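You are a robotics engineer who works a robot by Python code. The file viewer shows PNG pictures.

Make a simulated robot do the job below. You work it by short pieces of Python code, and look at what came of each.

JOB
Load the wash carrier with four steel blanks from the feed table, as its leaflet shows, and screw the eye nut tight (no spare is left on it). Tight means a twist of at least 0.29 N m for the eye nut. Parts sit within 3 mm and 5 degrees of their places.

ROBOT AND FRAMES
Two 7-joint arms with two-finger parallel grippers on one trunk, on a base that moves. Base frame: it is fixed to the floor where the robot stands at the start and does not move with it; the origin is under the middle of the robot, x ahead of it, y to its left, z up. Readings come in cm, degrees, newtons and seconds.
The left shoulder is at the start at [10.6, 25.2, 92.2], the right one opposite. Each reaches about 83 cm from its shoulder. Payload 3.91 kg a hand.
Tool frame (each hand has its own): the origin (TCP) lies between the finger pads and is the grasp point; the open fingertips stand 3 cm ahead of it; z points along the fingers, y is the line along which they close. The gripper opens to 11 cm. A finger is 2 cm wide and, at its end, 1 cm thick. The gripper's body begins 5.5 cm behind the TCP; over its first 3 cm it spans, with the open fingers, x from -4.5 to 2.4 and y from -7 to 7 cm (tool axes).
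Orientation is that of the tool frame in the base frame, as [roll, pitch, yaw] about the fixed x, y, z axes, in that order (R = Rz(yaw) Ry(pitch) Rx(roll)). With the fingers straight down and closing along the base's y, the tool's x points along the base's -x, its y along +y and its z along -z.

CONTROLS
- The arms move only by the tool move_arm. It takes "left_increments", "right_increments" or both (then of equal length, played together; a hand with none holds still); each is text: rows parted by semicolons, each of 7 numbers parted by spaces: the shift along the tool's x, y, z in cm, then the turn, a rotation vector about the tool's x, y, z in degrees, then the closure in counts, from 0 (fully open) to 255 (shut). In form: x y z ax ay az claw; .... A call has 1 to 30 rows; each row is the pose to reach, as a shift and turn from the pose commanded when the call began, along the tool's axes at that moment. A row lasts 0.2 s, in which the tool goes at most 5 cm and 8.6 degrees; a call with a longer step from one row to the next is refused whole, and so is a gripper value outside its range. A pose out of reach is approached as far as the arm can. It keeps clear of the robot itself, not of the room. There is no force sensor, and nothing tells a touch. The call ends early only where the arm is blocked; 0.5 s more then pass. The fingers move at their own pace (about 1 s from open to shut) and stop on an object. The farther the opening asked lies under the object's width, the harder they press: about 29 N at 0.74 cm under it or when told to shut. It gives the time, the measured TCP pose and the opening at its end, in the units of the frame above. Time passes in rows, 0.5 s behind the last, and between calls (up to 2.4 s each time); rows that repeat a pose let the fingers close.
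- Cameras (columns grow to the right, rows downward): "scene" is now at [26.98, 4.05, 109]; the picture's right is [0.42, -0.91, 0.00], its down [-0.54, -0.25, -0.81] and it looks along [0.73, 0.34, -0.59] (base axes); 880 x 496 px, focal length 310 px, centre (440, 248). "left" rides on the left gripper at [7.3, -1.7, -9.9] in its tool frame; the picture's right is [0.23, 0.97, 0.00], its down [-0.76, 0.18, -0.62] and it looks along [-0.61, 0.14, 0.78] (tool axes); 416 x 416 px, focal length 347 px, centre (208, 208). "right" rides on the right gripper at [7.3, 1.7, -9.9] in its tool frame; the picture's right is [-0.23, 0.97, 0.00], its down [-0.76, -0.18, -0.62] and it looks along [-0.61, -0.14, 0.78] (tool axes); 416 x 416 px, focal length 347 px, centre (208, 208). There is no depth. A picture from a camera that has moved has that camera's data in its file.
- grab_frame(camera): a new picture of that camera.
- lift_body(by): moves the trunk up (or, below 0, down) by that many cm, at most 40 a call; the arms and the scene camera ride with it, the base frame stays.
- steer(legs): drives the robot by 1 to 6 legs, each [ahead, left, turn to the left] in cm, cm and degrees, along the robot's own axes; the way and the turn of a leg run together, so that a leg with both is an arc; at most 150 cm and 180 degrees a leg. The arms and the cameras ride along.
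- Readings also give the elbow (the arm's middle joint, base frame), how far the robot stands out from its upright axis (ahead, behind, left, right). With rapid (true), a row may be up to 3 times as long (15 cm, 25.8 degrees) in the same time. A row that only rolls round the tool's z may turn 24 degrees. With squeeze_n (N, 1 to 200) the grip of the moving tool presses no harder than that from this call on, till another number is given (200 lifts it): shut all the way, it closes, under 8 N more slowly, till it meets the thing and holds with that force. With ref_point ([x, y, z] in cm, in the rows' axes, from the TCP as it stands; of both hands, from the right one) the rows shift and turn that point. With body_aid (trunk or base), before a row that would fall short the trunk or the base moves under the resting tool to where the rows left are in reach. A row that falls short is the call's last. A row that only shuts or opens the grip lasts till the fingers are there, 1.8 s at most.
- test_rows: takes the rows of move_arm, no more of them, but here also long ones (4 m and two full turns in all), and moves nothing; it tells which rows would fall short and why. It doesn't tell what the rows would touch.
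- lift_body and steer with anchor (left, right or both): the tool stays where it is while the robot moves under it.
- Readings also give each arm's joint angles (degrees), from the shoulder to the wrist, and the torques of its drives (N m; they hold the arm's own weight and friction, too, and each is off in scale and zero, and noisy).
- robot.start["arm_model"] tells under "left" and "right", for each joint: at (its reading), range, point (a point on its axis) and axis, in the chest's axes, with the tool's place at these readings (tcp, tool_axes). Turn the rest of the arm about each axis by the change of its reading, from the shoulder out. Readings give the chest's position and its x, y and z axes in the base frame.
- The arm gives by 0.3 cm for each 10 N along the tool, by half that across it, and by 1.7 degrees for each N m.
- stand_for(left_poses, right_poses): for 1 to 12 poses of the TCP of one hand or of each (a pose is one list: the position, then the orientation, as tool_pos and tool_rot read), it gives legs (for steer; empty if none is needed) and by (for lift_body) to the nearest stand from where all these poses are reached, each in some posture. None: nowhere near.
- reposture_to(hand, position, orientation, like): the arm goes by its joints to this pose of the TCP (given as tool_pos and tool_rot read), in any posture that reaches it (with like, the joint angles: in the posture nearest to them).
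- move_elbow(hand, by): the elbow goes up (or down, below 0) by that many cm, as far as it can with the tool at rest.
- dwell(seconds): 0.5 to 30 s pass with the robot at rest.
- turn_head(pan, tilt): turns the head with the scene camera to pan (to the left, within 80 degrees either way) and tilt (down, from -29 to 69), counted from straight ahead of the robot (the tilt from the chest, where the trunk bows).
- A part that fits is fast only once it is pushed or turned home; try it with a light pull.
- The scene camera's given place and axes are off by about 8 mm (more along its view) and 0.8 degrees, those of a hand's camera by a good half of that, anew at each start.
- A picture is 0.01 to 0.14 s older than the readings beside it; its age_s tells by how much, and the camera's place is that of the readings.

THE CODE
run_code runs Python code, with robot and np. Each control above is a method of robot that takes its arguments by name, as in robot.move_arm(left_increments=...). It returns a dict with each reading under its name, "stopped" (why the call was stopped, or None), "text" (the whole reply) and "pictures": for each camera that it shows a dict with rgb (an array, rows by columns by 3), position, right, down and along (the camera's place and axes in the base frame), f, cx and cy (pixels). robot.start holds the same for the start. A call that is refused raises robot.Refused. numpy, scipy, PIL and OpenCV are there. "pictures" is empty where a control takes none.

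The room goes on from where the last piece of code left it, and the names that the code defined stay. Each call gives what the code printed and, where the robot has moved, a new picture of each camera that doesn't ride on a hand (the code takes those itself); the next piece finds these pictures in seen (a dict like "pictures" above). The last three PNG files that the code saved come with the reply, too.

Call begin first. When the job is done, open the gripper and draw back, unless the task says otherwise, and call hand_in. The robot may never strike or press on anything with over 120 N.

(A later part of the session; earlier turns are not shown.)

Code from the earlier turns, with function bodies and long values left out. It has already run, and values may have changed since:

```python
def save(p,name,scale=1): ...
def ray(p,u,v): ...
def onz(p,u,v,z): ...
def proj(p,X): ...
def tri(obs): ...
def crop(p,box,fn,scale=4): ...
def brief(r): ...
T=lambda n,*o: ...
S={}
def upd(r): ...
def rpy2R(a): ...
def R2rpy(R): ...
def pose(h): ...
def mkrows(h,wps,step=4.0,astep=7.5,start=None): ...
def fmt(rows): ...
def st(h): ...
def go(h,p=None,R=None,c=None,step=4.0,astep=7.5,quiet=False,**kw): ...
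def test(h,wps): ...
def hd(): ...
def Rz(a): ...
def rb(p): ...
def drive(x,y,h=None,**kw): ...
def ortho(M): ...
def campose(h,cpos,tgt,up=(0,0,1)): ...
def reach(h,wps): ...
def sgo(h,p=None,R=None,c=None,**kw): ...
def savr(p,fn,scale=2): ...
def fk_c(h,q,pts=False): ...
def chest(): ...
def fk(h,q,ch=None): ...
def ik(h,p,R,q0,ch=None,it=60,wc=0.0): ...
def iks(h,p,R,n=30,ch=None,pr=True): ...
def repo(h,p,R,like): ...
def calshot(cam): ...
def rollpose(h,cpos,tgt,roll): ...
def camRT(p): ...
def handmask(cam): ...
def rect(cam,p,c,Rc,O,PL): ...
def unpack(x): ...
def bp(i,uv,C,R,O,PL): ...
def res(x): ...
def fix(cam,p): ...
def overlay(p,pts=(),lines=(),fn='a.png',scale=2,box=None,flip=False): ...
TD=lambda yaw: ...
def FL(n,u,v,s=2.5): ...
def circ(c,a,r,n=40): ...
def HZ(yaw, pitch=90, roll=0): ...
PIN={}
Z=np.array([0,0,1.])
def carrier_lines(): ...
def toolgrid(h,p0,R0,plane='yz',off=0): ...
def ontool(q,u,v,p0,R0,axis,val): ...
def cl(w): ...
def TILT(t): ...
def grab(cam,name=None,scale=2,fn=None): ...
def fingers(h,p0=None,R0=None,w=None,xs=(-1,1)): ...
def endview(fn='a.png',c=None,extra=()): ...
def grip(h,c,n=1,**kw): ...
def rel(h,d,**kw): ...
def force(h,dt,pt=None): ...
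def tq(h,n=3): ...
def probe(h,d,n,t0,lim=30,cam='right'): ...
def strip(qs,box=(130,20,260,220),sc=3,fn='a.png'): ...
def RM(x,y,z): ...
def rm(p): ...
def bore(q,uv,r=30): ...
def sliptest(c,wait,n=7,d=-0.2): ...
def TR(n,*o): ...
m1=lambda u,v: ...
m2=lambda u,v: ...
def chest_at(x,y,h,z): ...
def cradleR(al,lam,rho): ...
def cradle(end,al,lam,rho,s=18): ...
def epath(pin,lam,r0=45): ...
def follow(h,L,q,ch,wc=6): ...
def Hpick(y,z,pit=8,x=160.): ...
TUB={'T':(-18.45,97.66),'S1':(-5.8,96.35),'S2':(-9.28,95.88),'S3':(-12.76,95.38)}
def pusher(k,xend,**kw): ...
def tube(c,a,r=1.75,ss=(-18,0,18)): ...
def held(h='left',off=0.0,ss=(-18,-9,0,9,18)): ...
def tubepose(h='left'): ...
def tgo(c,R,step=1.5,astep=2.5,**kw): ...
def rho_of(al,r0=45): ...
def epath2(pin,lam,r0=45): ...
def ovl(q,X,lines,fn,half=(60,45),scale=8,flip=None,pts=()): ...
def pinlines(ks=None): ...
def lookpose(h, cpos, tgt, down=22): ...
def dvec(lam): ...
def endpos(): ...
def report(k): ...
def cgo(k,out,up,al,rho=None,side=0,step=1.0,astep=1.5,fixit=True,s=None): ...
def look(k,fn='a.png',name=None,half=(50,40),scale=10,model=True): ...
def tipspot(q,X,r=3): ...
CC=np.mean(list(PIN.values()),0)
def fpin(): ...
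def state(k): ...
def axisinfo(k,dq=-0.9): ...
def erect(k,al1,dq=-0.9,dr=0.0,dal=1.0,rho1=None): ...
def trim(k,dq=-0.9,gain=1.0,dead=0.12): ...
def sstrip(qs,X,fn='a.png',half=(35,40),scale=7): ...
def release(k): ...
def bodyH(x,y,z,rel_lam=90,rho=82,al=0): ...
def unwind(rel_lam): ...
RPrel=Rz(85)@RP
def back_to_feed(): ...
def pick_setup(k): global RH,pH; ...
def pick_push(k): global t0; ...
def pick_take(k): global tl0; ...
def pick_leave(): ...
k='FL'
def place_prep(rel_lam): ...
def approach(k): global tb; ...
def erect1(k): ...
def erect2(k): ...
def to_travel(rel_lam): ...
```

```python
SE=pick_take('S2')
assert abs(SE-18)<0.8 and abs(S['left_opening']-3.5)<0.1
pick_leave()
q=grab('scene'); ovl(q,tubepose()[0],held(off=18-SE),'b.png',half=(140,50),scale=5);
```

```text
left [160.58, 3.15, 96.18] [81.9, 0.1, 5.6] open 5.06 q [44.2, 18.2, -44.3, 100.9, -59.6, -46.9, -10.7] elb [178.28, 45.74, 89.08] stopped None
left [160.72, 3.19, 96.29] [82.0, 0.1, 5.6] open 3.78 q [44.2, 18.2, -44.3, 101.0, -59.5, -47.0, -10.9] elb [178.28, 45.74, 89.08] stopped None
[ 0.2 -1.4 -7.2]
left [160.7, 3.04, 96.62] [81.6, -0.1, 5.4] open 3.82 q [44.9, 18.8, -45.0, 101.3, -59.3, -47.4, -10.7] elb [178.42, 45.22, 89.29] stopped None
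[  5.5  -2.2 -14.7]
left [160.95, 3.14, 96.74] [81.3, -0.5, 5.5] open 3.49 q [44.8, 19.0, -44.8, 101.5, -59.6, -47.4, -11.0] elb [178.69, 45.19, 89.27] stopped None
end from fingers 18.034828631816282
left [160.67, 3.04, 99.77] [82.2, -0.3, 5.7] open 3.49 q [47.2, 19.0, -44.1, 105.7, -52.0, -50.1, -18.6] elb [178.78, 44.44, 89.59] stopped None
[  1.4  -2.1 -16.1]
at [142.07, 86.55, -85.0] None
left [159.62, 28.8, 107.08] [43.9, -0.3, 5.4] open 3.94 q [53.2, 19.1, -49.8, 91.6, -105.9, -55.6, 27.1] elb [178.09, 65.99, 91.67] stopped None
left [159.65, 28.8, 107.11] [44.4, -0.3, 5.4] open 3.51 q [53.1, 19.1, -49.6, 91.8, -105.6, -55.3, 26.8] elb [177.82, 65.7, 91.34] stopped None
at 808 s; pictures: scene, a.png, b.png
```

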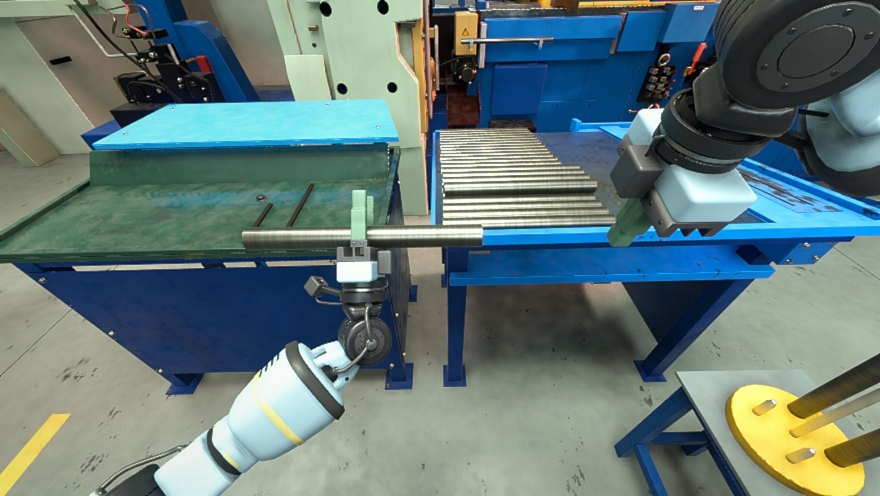

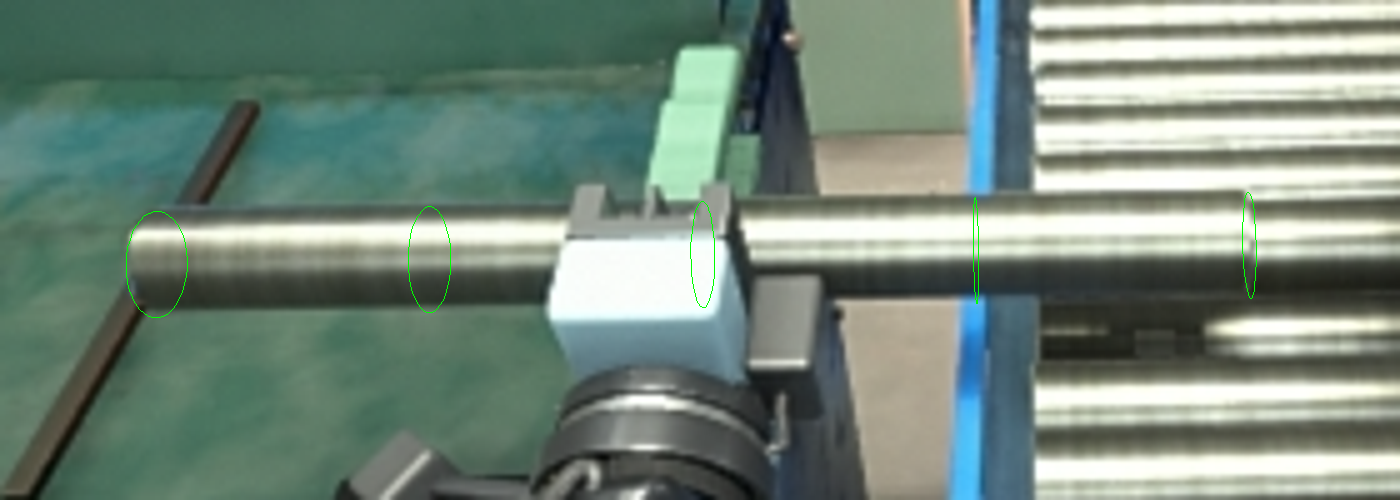

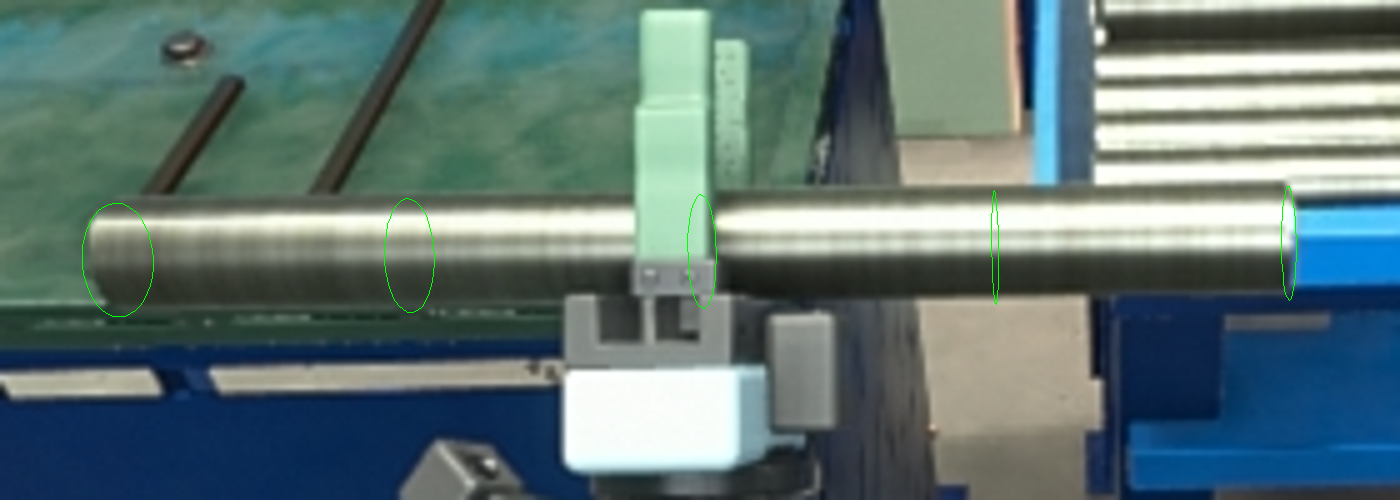

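```python
SE=18.05; k='NL'
drive(160,90,-160)
place_prep(165.7)
upd(robot.turn_head(pan=25,tilt=45))
drive(147,90,-155); drive(129.2,90.7)
st('left'); st('right'); report(k)
q=grab('scene'); print([(kk,(onz(q,*tipspot(q,PIN[kk]),PIN[kk][2])-PIN[kk])[:2].round(2).tolist()) for kk in ('NL','NR')])
ovl(q,CC,pinlines(['NL','NR']),'a.png');
```

```text
at [159.84, 89.58, -159.0] None
left [134.73, 38.76, 88.56] [44.8, -0.6, 6.5] open 3.47 q [31.1, 10.2, -6.2, 117.7, -122.4, -72.3, -13.5] elb [162.36, 57.56, 66.65] stopped None
right [111.67, 83.96, 109.88] [-179.6, 54.8, 46.2] open 0.01 q [147.4, 45.8, -67.4, 129.3, 77.7, -82.9, 62.4] elb [113.45, 122.63, 109.88] stopped None
at [147.21, 89.99, -155.6] None
at [129.03, 90.9, -155.3] None
left [107.3, 38.45, 88.14] [44.0, -0.7, 10.3] open 3.47 q [30.8, 10.5, -6.5, 116.8, -123.3, -73.1, -12.5] elb [134.05, 58.79, 66.74] stopped None
right [81.53, 81.77, 109.96] [-179.8, 54.7, 50.0] open 0.01 q [147.3, 45.9, -67.3, 129.3, 77.7, -83.0, 62.3] elb [80.68, 120.54, 110.11] stopped None
end: out 14.16 side 2.49 up 21.45 | alpha 0.7 az -0.4 sidetilt -0.4 | elb [134.05, 58.79, 66.74] q [30.8, 10.5, -6.5, 116.8, -123.3, -73.1, -12.5] open 3.47
[('NL', [0.07, 0.31]), ('NR', [0.11, 0.18])]
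at 834 s; pictures: scene, a.png
```

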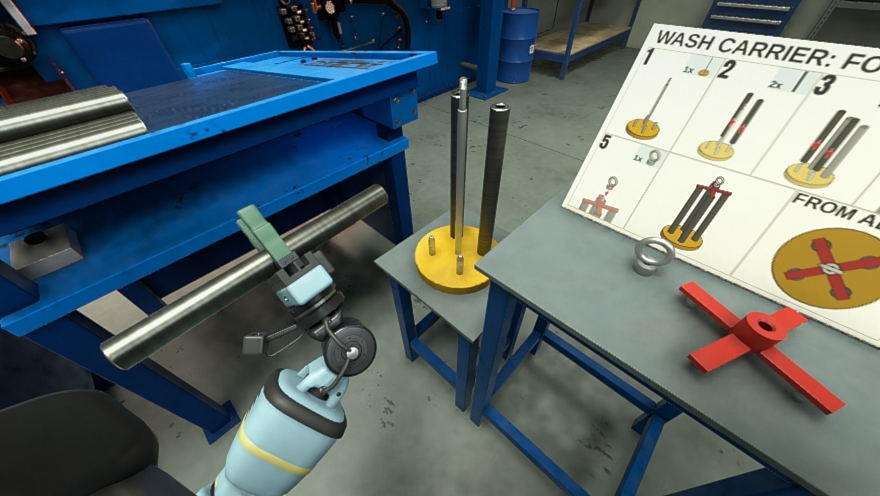

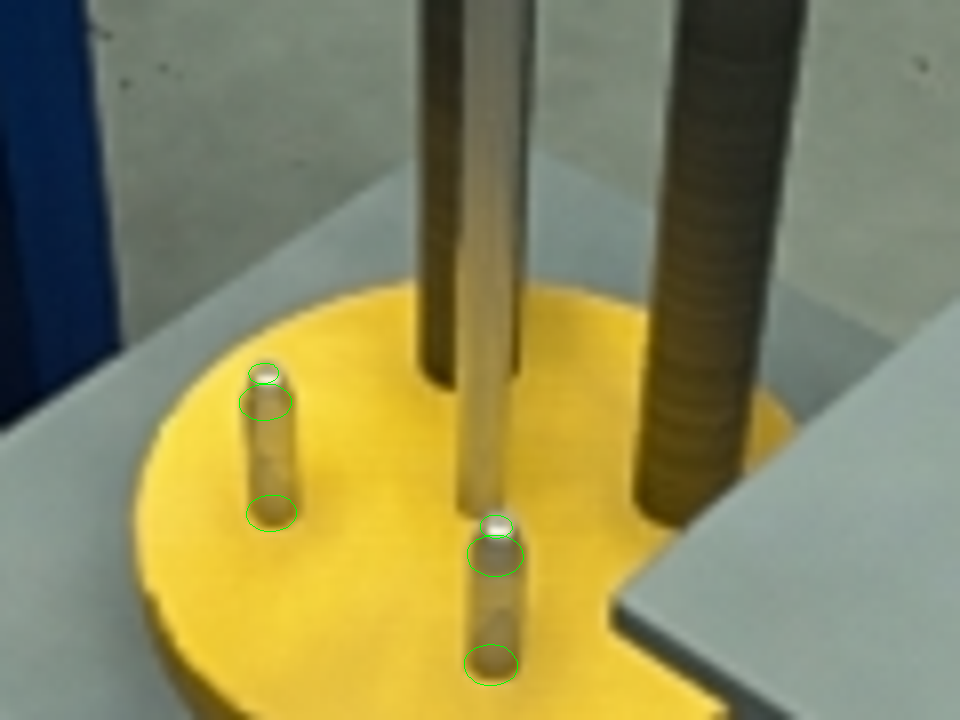

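```python
for kk in ('NL','NR'): PIN[kk]=PIN[kk]+[0,0.1,0]
approach(k)
```

```text
end: out 10.01 side 0.00 up 15.97 | alpha 4.1 az -0.0 sidetilt -0.0 | elb [131.44, 57.66, 66.62] q [35.9, 10.6, -6.5, 103.4, -122.9, -75.2, -7.9] open 3.47
end: out 5.89 side 0.11 up 7.03 | alpha 7.7 az -0.3 sidetilt -0.3 | elb [127.9, 57.29, 67.21] q [42.0, 9.0, -9.8, 82.6, -125.9, -82.6, 0.8] open 3.47
end: out 1.91 side -0.11 up -0.66 | alpha 14.9 az -0.1 sidetilt -0.1 | elb [122.94, 56.26, 68.45] q [50.4, 6.9, -12.1, 61.9, -127.1, -85.7, 4.6] open 3.47
end: out 0.71 side 0.10 up -0.39 | alpha 14.9 az -0.0 sidetilt -0.0 | elb [121.96, 56.24, 68.34] q [52.7, 6.2, -12.4, 59.1, -127.2, -86.2, 4.9] open 3.47
[ 0.6  0.4 -0.1]
end: out 0.52 side 0.07 up -0.45 | alpha 15.1 az -0.2 sidetilt -0.2 | elb [121.36, 56.41, 68.83] q [53.1, 6.1, -12.5, 58.3, -127.2, -86.2, 5.0] open 3.47
[ 2.   0.1 -0.2]
end: out 0.58 side -0.03 up -0.66 | alpha 15.7 az -0.3 sidetilt -0.3 | elb [121.46, 56.43, 68.65] q [53.2, 6.3, -12.6, 58.3, -127.1, -85.6, 4.7] open 3.47
[ 9.9 -0.3  2. ]
at 848 s; pictures: scene, a.png, b.png
```

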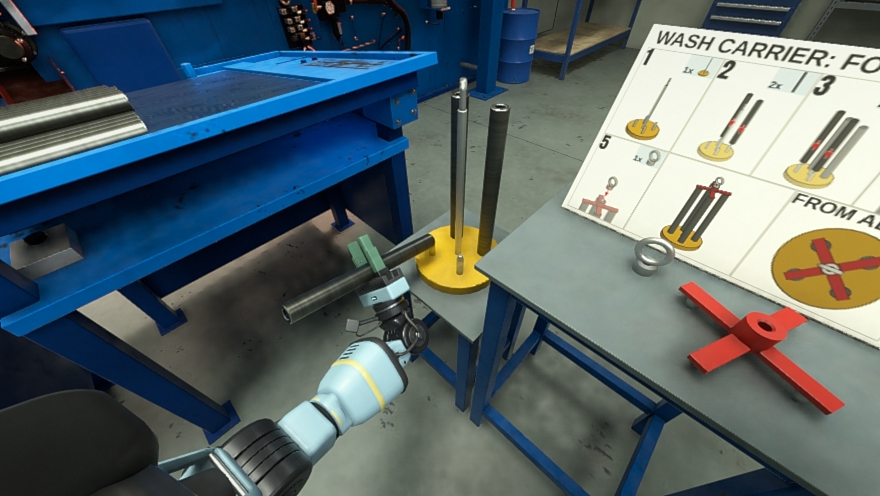

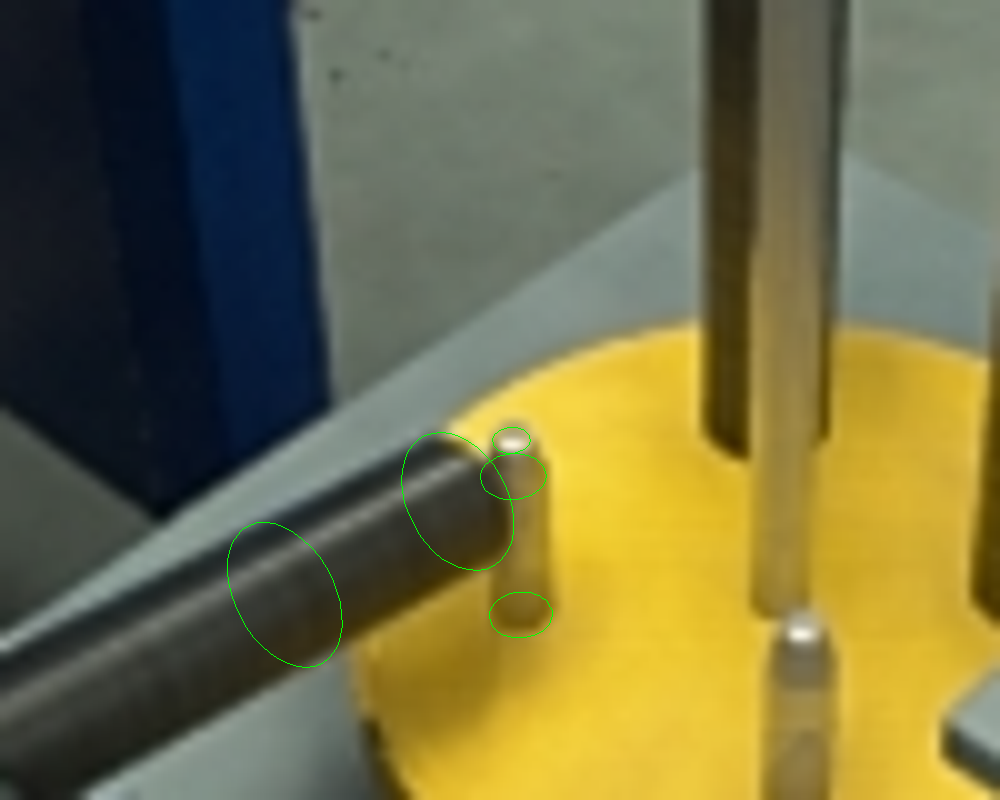

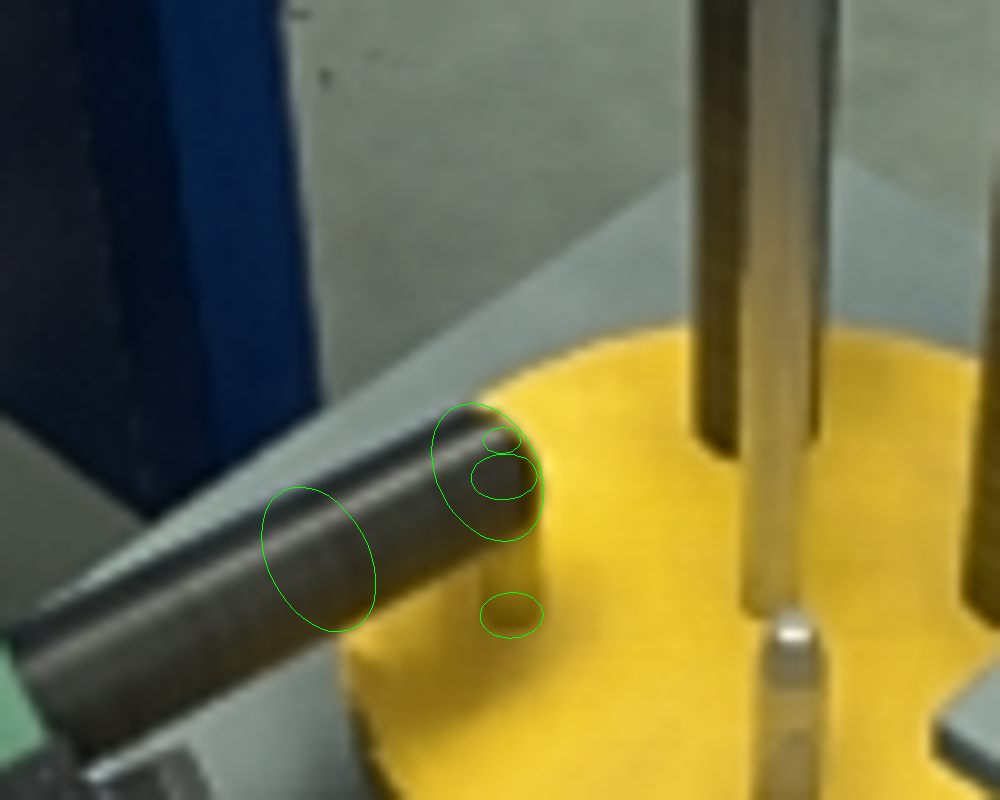

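```python
erect1(k)
```

```text
alpha 29.8 rho 32.9 sidetilt -0.2 radius 18.38 axis off Q: perp 0.19 side 0.03 elb [124.73, 53.59, 68.74] q [50.0, 13.4, -15.9, 70.5, -130.3, -70.3, -8.4] 3.47
alpha 43.7 rho 21.4 sidetilt -0.1 radius 18.62 axis off Q: perp 0.36 side -0.06 elb [126.86, 50.52, 69.55] q [49.4, 19.8, -16.6, 80.0, -131.4, -50.8, -15.5] 3.47
alpha 43.2 rho 21.6 sidetilt -0.1 radius 18.40 axis off Q: perp 0.17 side -0.03 elb [126.86, 50.52, 69.55] q [49.3, 19.8, -16.8, 79.5, -131.6, -51.7, -15.1] 3.47
alpha 58.0 rho 9.6 sidetilt -0.2 radius 18.53 axis off Q: perp 0.22 side 0.09 elb [127.23, 46.47, 71.62] q [52.7, 27.4, -19.3, 85.2, -128.7, -30.6, -18.2] 3.47
alpha 57.8 rho 9.8 sidetilt -0.3 radius 18.53 axis off Q: perp 0.24 side 0.09 elb [127.23, 46.47, 71.62] q [52.6, 27.4, -19.2, 85.3, -128.6, -30.7, -18.1] 3.47
alpha 72.3 rho -0.2 sidetilt -0.3 radius 18.48 axis off Q: perp 0.07 side -0.04 elb [125.63, 42.35, 74.91] q [61.1, 33.7, -24.9, 84.7, -124.8, -12.2, -16.0] 3.47
alpha 72.2 rho -0.3 sidetilt -0.2 radius 18.82 axis off Q: perp 0.14 side 0.11 elb [125.79, 42.15, 74.99] q [60.9, 33.9, -24.9, 85.0, -124.8, -12.5, -16.0] 3.47
at 863 s; pictures: scene, a.png
```

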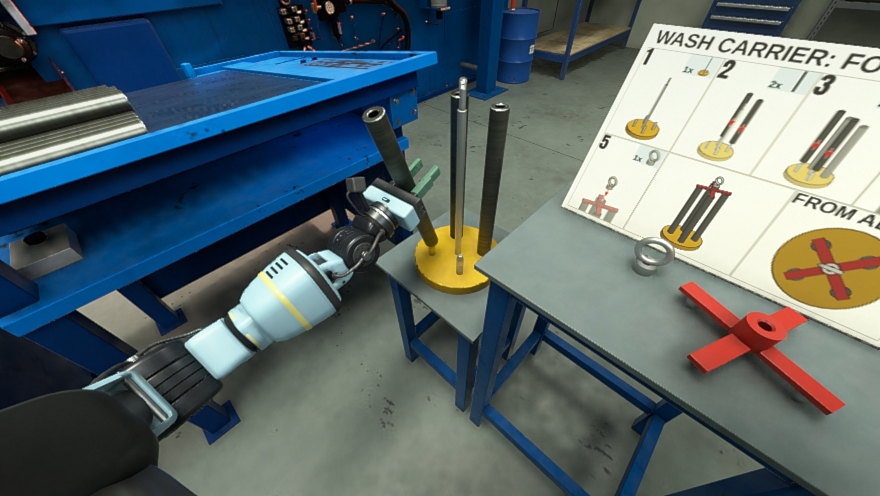

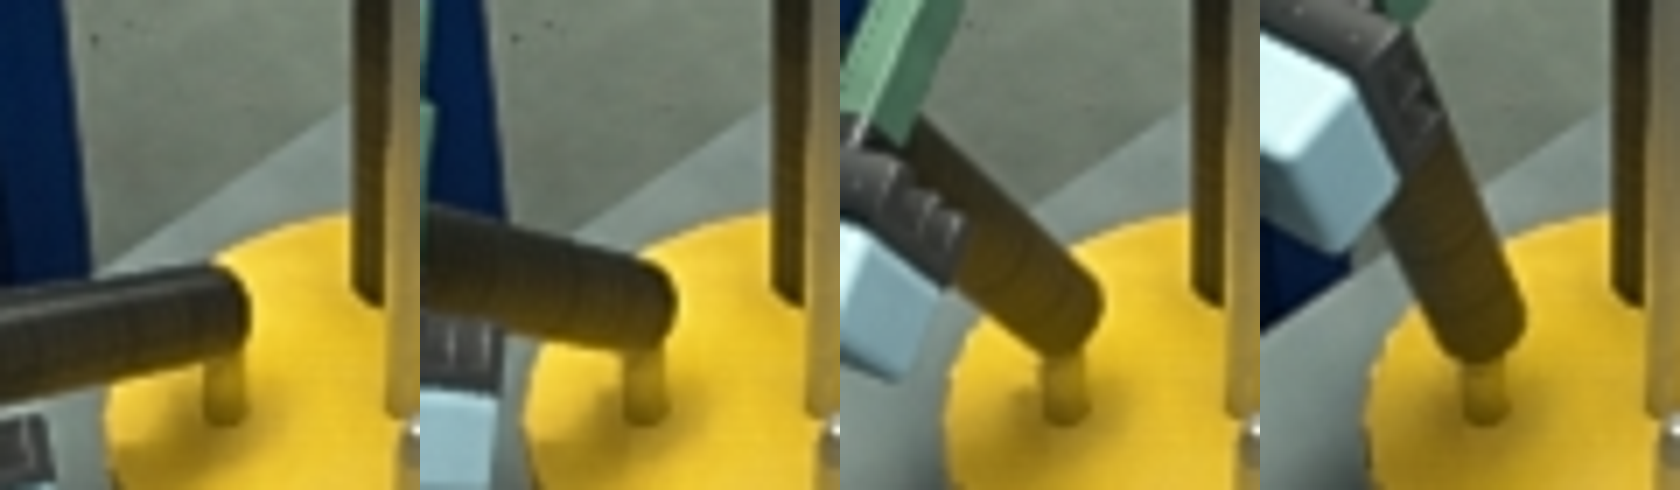

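```python
erect2(k)
q=release(k)
```

```text
alpha 81.1 rho 0.2 sidetilt -0.2 radius 19.13 axis off Q: perp 0.23 side -0.12 elb [122.88, 44.05, 74.26] q [63.6, 26.9, -16.9, 83.1, -125.4, 4.8, -21.8] 3.47
alpha 81.0 rho -0.0 sidetilt 0.1 radius 19.49 axis off Q: perp 0.08 side 0.10 elb [122.57, 44.73, 74.09] q [63.2, 26.7, -16.6, 83.6, -125.8, 4.8, -22.2] 3.47
alpha 86.2 rho 0.3 sidetilt -0.0 radius 19.44 axis off Q: perp 0.03 side 0.15 elb [120.35, 45.46, 74.3] q [65.5, 22.7, -12.6, 81.9, -132.3, 13.9, -19.8] 3.47
alpha 89.8 rho -0.2 sidetilt -0.1 radius 19.64 axis off Q: perp -0.38 side 0.04 elb [119.64, 45.84, 74.58] q [67.7, 21.6, -12.2, 79.9, -133.6, 18.4, -19.3] 3.47
alpha 89.8 rho -0.3 sidetilt -0.1 radius 19.75 axis off Q: perp -0.00 side 0.10 elb [119.31, 45.62, 74.87] q [68.1, 21.6, -12.4, 79.4, -133.4, 18.3, -19.4] 3.47
left [71.88, 31.99, 81.31] [77.0, -89.1, -66.3] open 4.16 q [68.4, 21.5, -12.5, 78.8, -132.8, 18.2, -19.3] elb [119.03, 45.66, 74.96] stopped None
left [83.76, 34.34, 81.51] [80.7, -89.1, -70.1] open 4.16 q [47.0, 25.5, -0.3, 105.9, -137.5, 25.7, -12.3] elb [129.85, 47.84, 70.82] stopped None
at 882 s; pictures: scene, b.png, a.png
```

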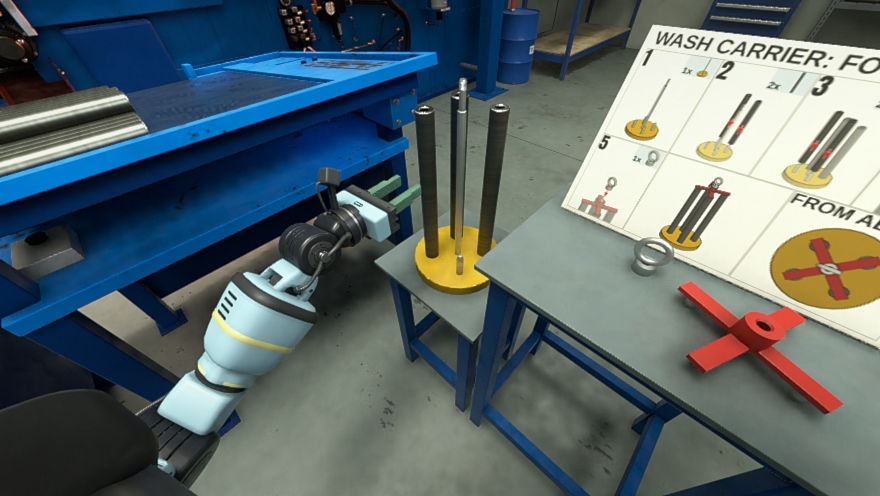

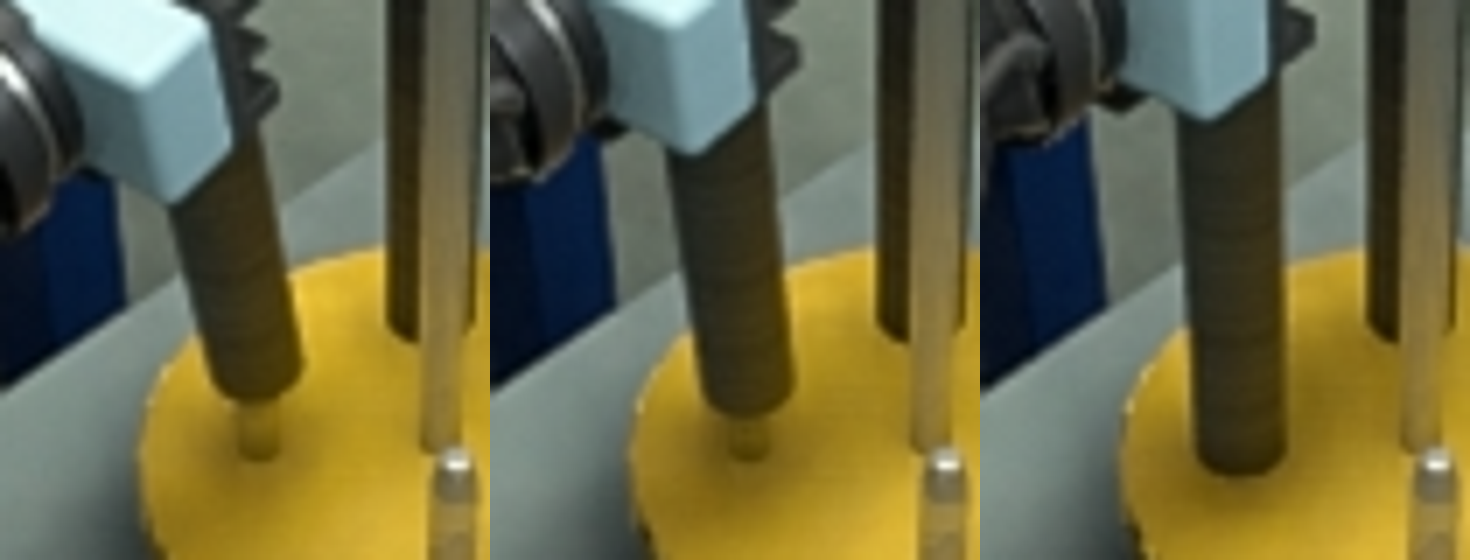

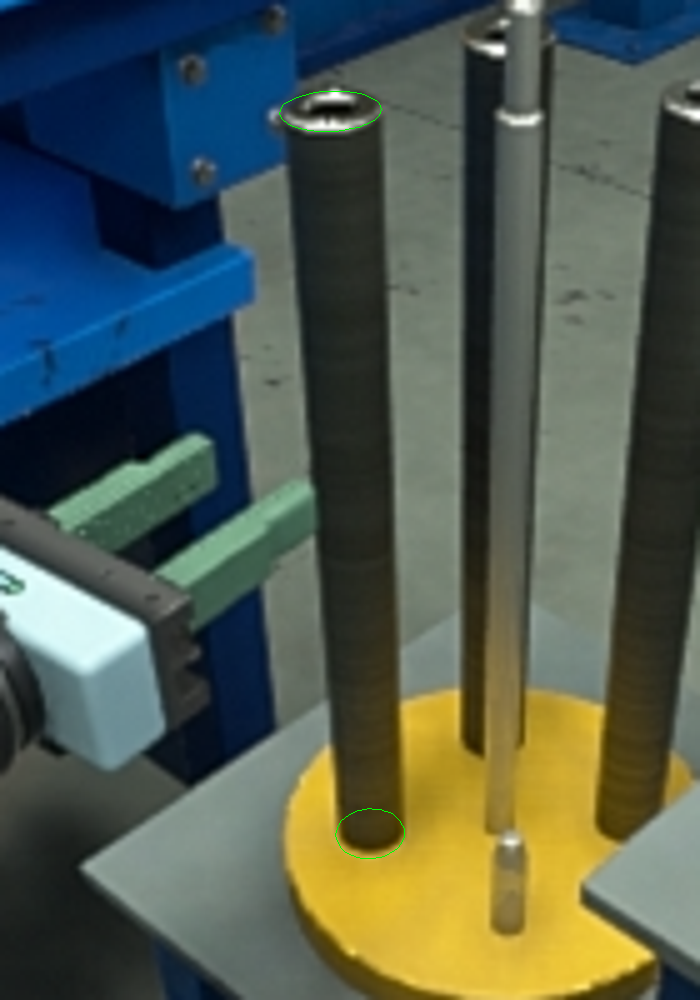

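```python
drive(158,92)
to_travel(165)
upd(robot.turn_head(pan=0,tilt=42))
drive(144,84,-85)
TUB['S3']=(-12.85,95.38)
pick_setup('S3')
import shutil; shutil.copy('a.png','b.png')
```

```text
at [157.63, 91.93, -155.3] None
left [131.57, 41.83, 88.59] [45.1, 0.2, 9.6] open 4.16 q [36.6, -2.1, -5.2, 111.2, -133.3, -67.3, -8.9] elb [156.98, 65.03, 66.43] stopped None
left [117.26, 51.14, 104.57] [82.0, 0.0, -65.3] open 4.16 q [41.6, 34.4, -38.8, 125.7, -40.5, -54.4, -22.9] elb [160.62, 46.29, 92.29] stopped None
at [144.76, 83.49, -84.4] None
at [142.75, 59.6, -84.8] None
left [159.82, 10.25, 94.33] [81.9, -0.1, 6.0] open 5.12 q [32.4, 22.2, -47.7, 114.3, -67.1, -53.4, -10.9] elb [179.54, 50.21, 87.07] stopped None
right [107.64, -1.77, 97.74] [-164.8, 0.0, -174.4] open 0.01 q [100.5, 59.3, -76.2, 87.8, 76.9, -79.9, -62.5] elb [93.09, 30.89, 114.84] stopped None
at 913 s; pictures: scene, a.png, b.png
```

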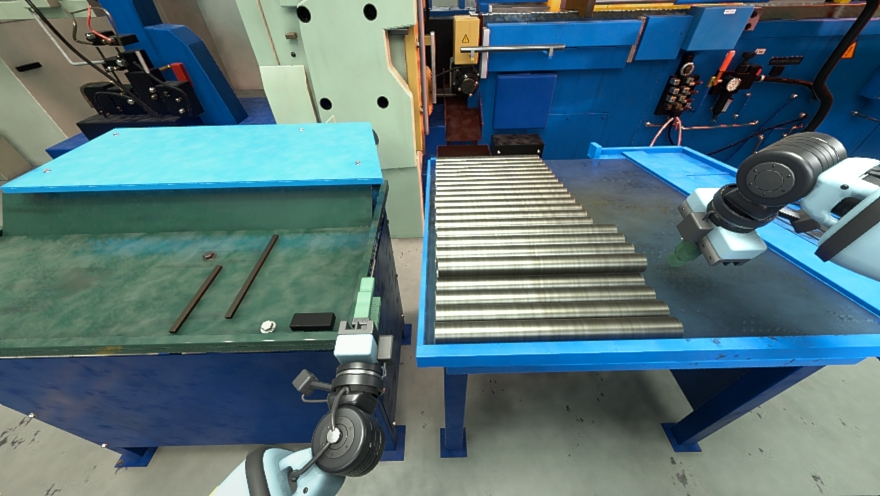

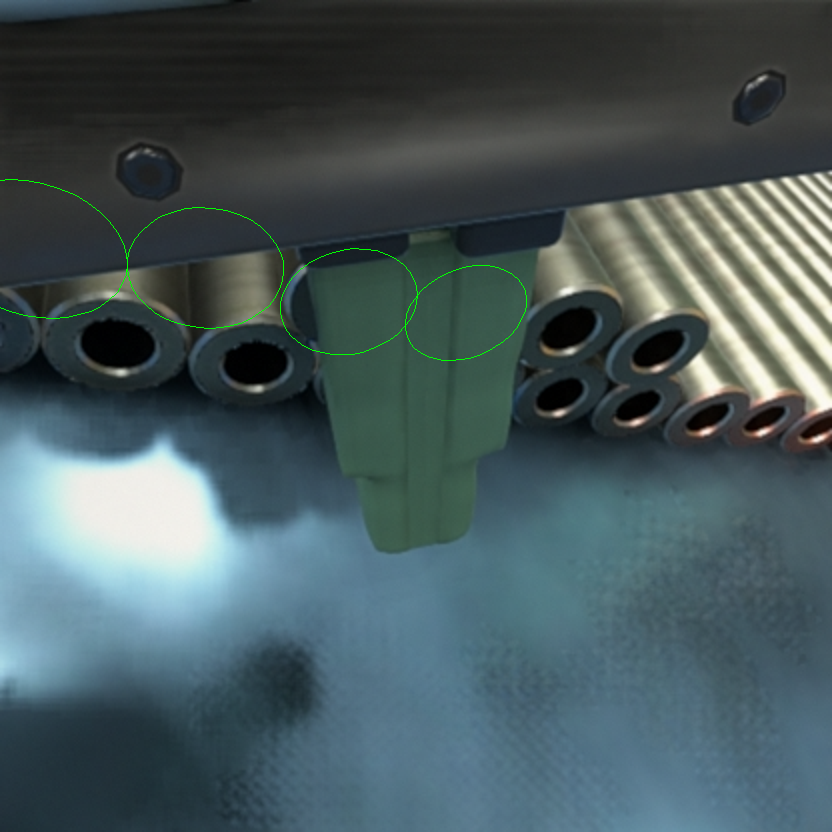

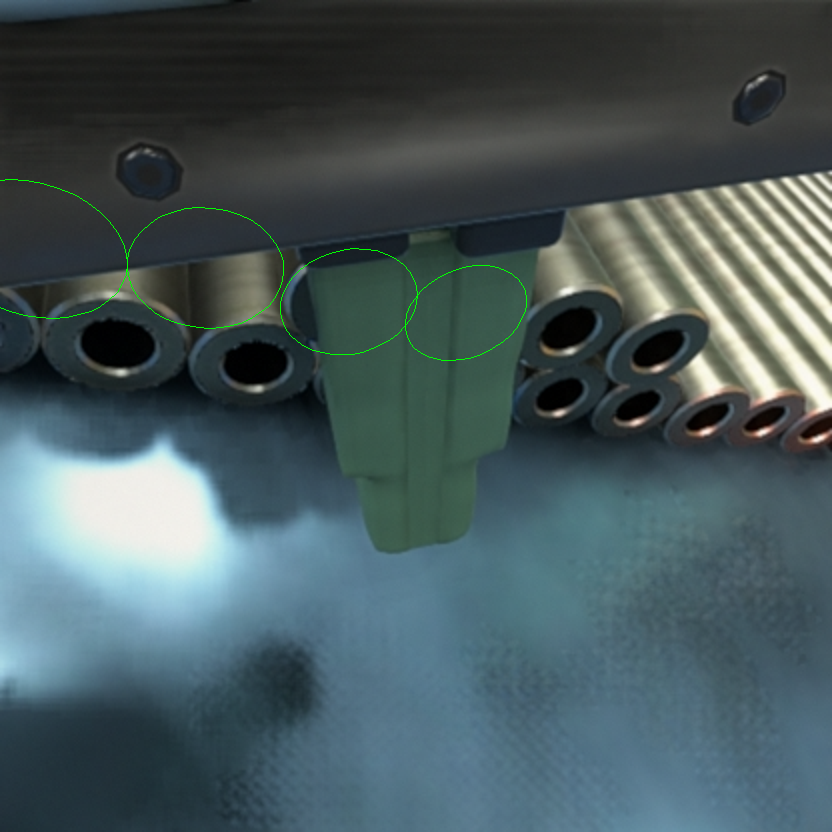

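```python
pick_push('S3')
```

```text
[-3.  -0.4  0. ]
right [127.23, 0.5, 98.09] [-164.8, 0.1, -174.0] open 0.01 q [101.9, 39.8, -77.9, 95.4, 70.3, -86.8, -36.7] elb [101.83, 23.63, 113.68] stopped None
at 921 s; pictures: scene, a.png
```

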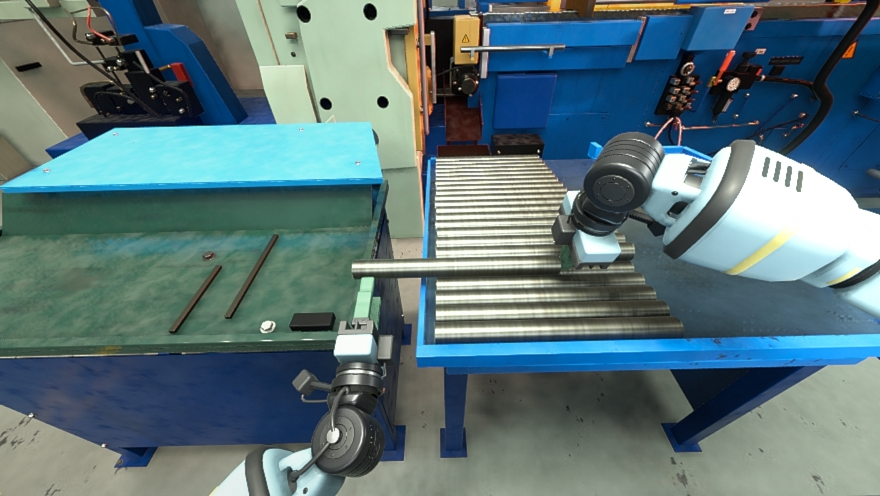

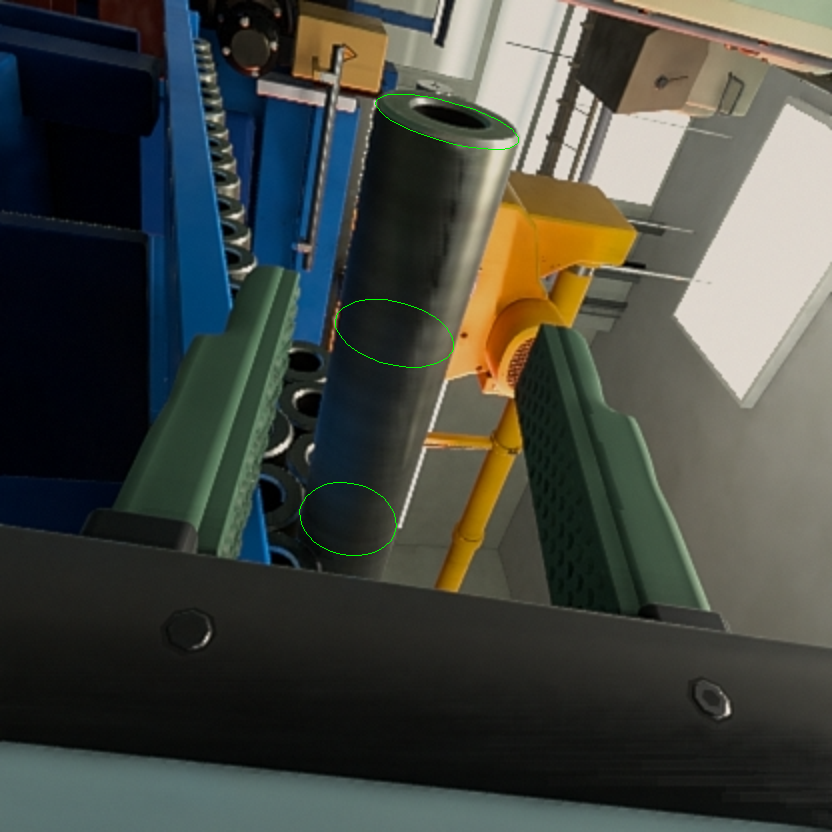

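```python
SE=pick_take('S3')
assert abs(SE-18)<0.8 and abs(S['left_opening']-3.5)<0.1
pick_leave()
q=grab('scene'); ovl(q,tubepose()[0],held(off=18-SE),'a.png',half=(140,50),scale=5);
```

```text
left [160.91, -0.45, 95.82] [82.0, 0.0, 5.5] open 5.12 q [46.1, 17.4, -44.4, 97.4, -60.2, -45.7, -9.2] elb [177.74, 42.09, 89.32] stopped None
left [160.92, -0.45, 95.82] [82.0, -0.1, 5.5] open 3.78 q [46.1, 17.4, -44.4, 97.4, -60.2, -45.7, -9.2] elb [177.74, 42.09, 89.32] stopped None
[ 0.7 -0.9 -9.2]
left [160.97, -0.43, 96.18] [81.2, -0.1, 5.5] open 3.82 q [46.0, 17.5, -44.3, 97.8, -60.8, -45.5, -8.7] elb [178.15, 42.28, 89.43] stopped None
[  5.4  -2.  -14.9]
left [161.0, -0.43, 96.19] [81.4, -0.6, 5.7] open 3.47 q [46.2, 17.6, -44.2, 98.0, -60.3, -45.7, -9.8] elb [178.15, 42.38, 89.22] stopped None
end from fingers 18.35823098241633
left [160.78, -0.68, 99.41] [81.9, 0.3, 5.8] open 3.47 q [48.7, 18.0, -44.3, 101.7, -53.3, -48.6, -15.6] elb [178.09, 41.01, 90.07] stopped None
[  1.2  -2.3 -16.2]
at [142.21, 85.67, -84.8] None
left [160.25, 26.85, 107.12] [44.3, -0.1, 5.9] open 4.02 q [55.4, 18.0, -49.6, 88.7, -105.6, -55.2, 27.9] elb [177.89, 64.59, 91.69] stopped None
left [160.28, 26.84, 107.15] [44.0, -0.3, 5.8] open 3.49 q [55.6, 18.1, -49.7, 88.4, -105.9, -55.3, 28.3] elb [177.85, 64.56, 91.88] stopped None
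at 956 s; pictures: scene, a.png
```

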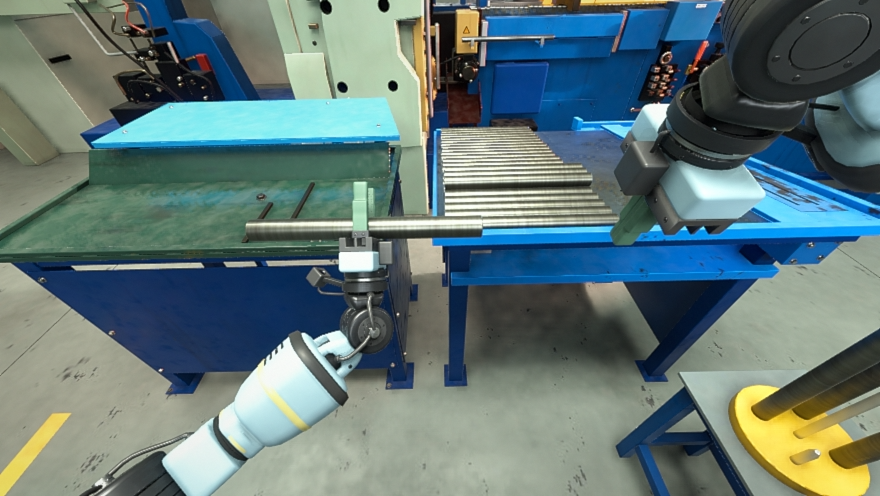

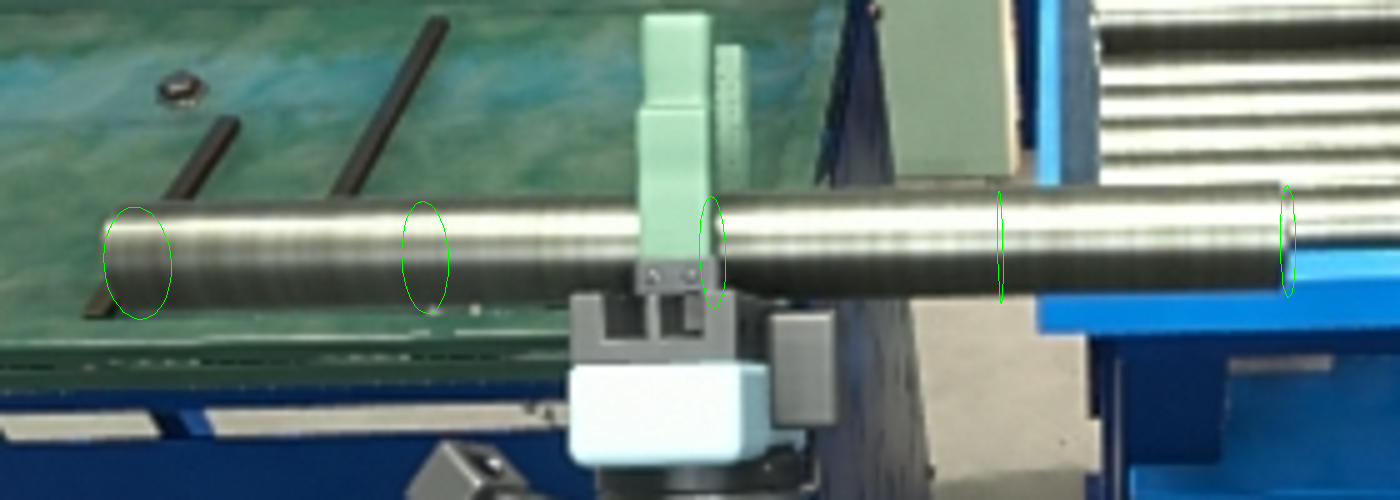

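```python
SE=18.2; k='NR'
drive(160,90,-162)
place_prep(160.7)
upd(robot.turn_head(pan=22,tilt=45))
drive(147,90,-160); drive(133.2,90.4)
st('left'); report(k)
q=grab('scene'); ovl(q,CC,pinlines(['NR']),'a.png');
```

```text
at [160.7, 90.27, -163.0] None
left [132.07, 41.13, 88.95] [45.2, -0.7, -2.6] open 3.49 q [28.4, 11.4, -6.4, 120.4, -120.3, -69.2, -10.8] elb [162.2, 57.62, 67.1] stopped None
right [112.27, 88.04, 109.81] [-179.9, 55.0, 42.0] open 0.01 q [148.1, 47.5, -68.5, 131.2, 77.7, -82.0, 63.7] elb [116.54, 126.58, 110.41] stopped None
at [146.45, 90.17, -159.9] None
at [133.33, 90.14, -160.1] None
left [107.39, 39.89, 88.41] [44.1, -0.4, 0.3] open 3.49 q [28.4, 11.7, -6.7, 119.1, -121.6, -70.4, -9.5] elb [136.89, 57.85, 67.19] stopped None
end: out 14.50 side 0.22 up 21.87 | alpha 0.4 az -0.4 sidetilt -0.4 | elb [136.89, 57.85, 67.19] q [28.4, 11.7, -6.7, 119.1, -121.6, -70.4, -9.5] open 3.49
at 982 s; pictures: scene, a.png
```

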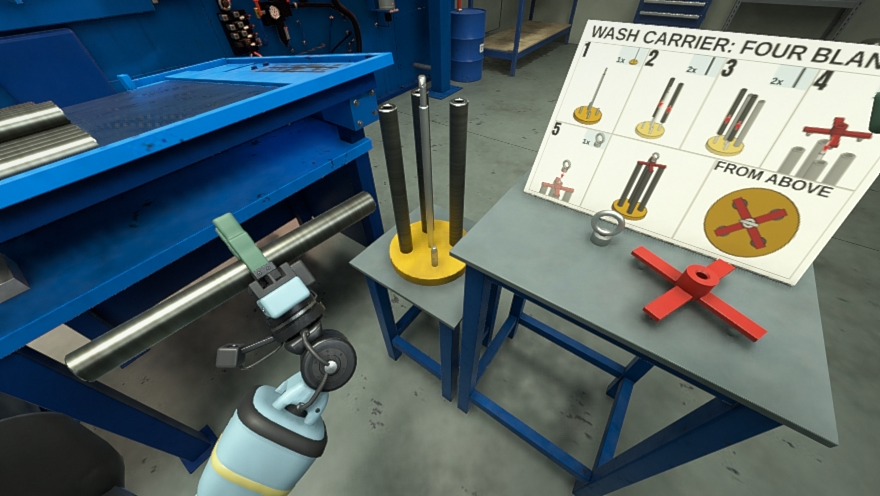

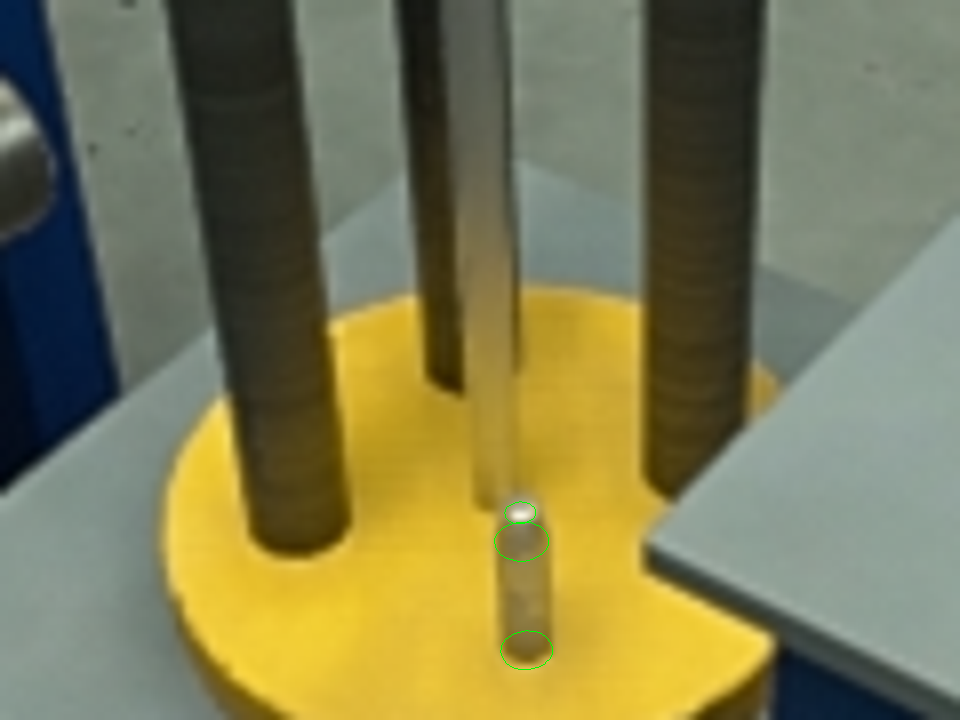

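```python
approach(k)
```

```text
end: out 10.07 side -0.05 up 16.08 | alpha 3.8 az -0.4 sidetilt -0.4 | elb [133.75, 57.79, 66.96] q [33.5, 10.2, -9.4, 105.7, -123.9, -73.8, -5.6] open 3.49
end: out 5.93 side 0.07 up 6.95 | alpha 8.2 az 0.3 sidetilt 0.3 | elb [130.41, 58.0, 67.3] q [39.4, 7.9, -12.7, 85.3, -127.2, -81.2, 1.3] open 3.49
end: out 1.76 side 0.08 up -0.56 | alpha 14.7 az 0.3 sidetilt 0.3 | elb [125.35, 58.06, 67.98] q [47.7, 5.5, -15.0, 65.1, -128.7, -84.8, 5.1] open 3.49
end: out 0.75 side -0.00 up -0.43 | alpha 15.0 az -0.3 sidetilt -0.3 | elb [123.97, 57.89, 68.74] q [49.4, 5.2, -15.3, 63.1, -128.5, -84.5, 5.5] open 3.49
[ 0.   0.5 -0.3]
end: out 0.53 side 0.09 up -0.38 | alpha 15.0 az -0.3 sidetilt -0.3 | elb [124.17, 57.71, 68.49] q [50.0, 5.1, -15.3, 62.4, -128.5, -84.6, 5.7] open 3.49
[ 0.7  0.6 -0.3]
end: out 0.46 side 0.16 up -0.65 | alpha 15.5 az -0.5 sidetilt -0.5 | elb [124.12, 58.24, 68.52] q [50.0, 5.1, -15.5, 62.2, -128.5, -84.2, 5.4] open 3.49
[ 6.1 -0.1  0.7]
end: out 0.41 side -0.03 up -0.81 | alpha 15.9 az -0.6 sidetilt -0.6 | elb [124.1, 57.74, 68.7] q [50.1, 5.2, -15.5, 62.3, -128.3, -83.6, 5.2] open 3.49
[18.5 -0.8  5.4]
at 997 s; pictures: scene, a.png, b.png
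```

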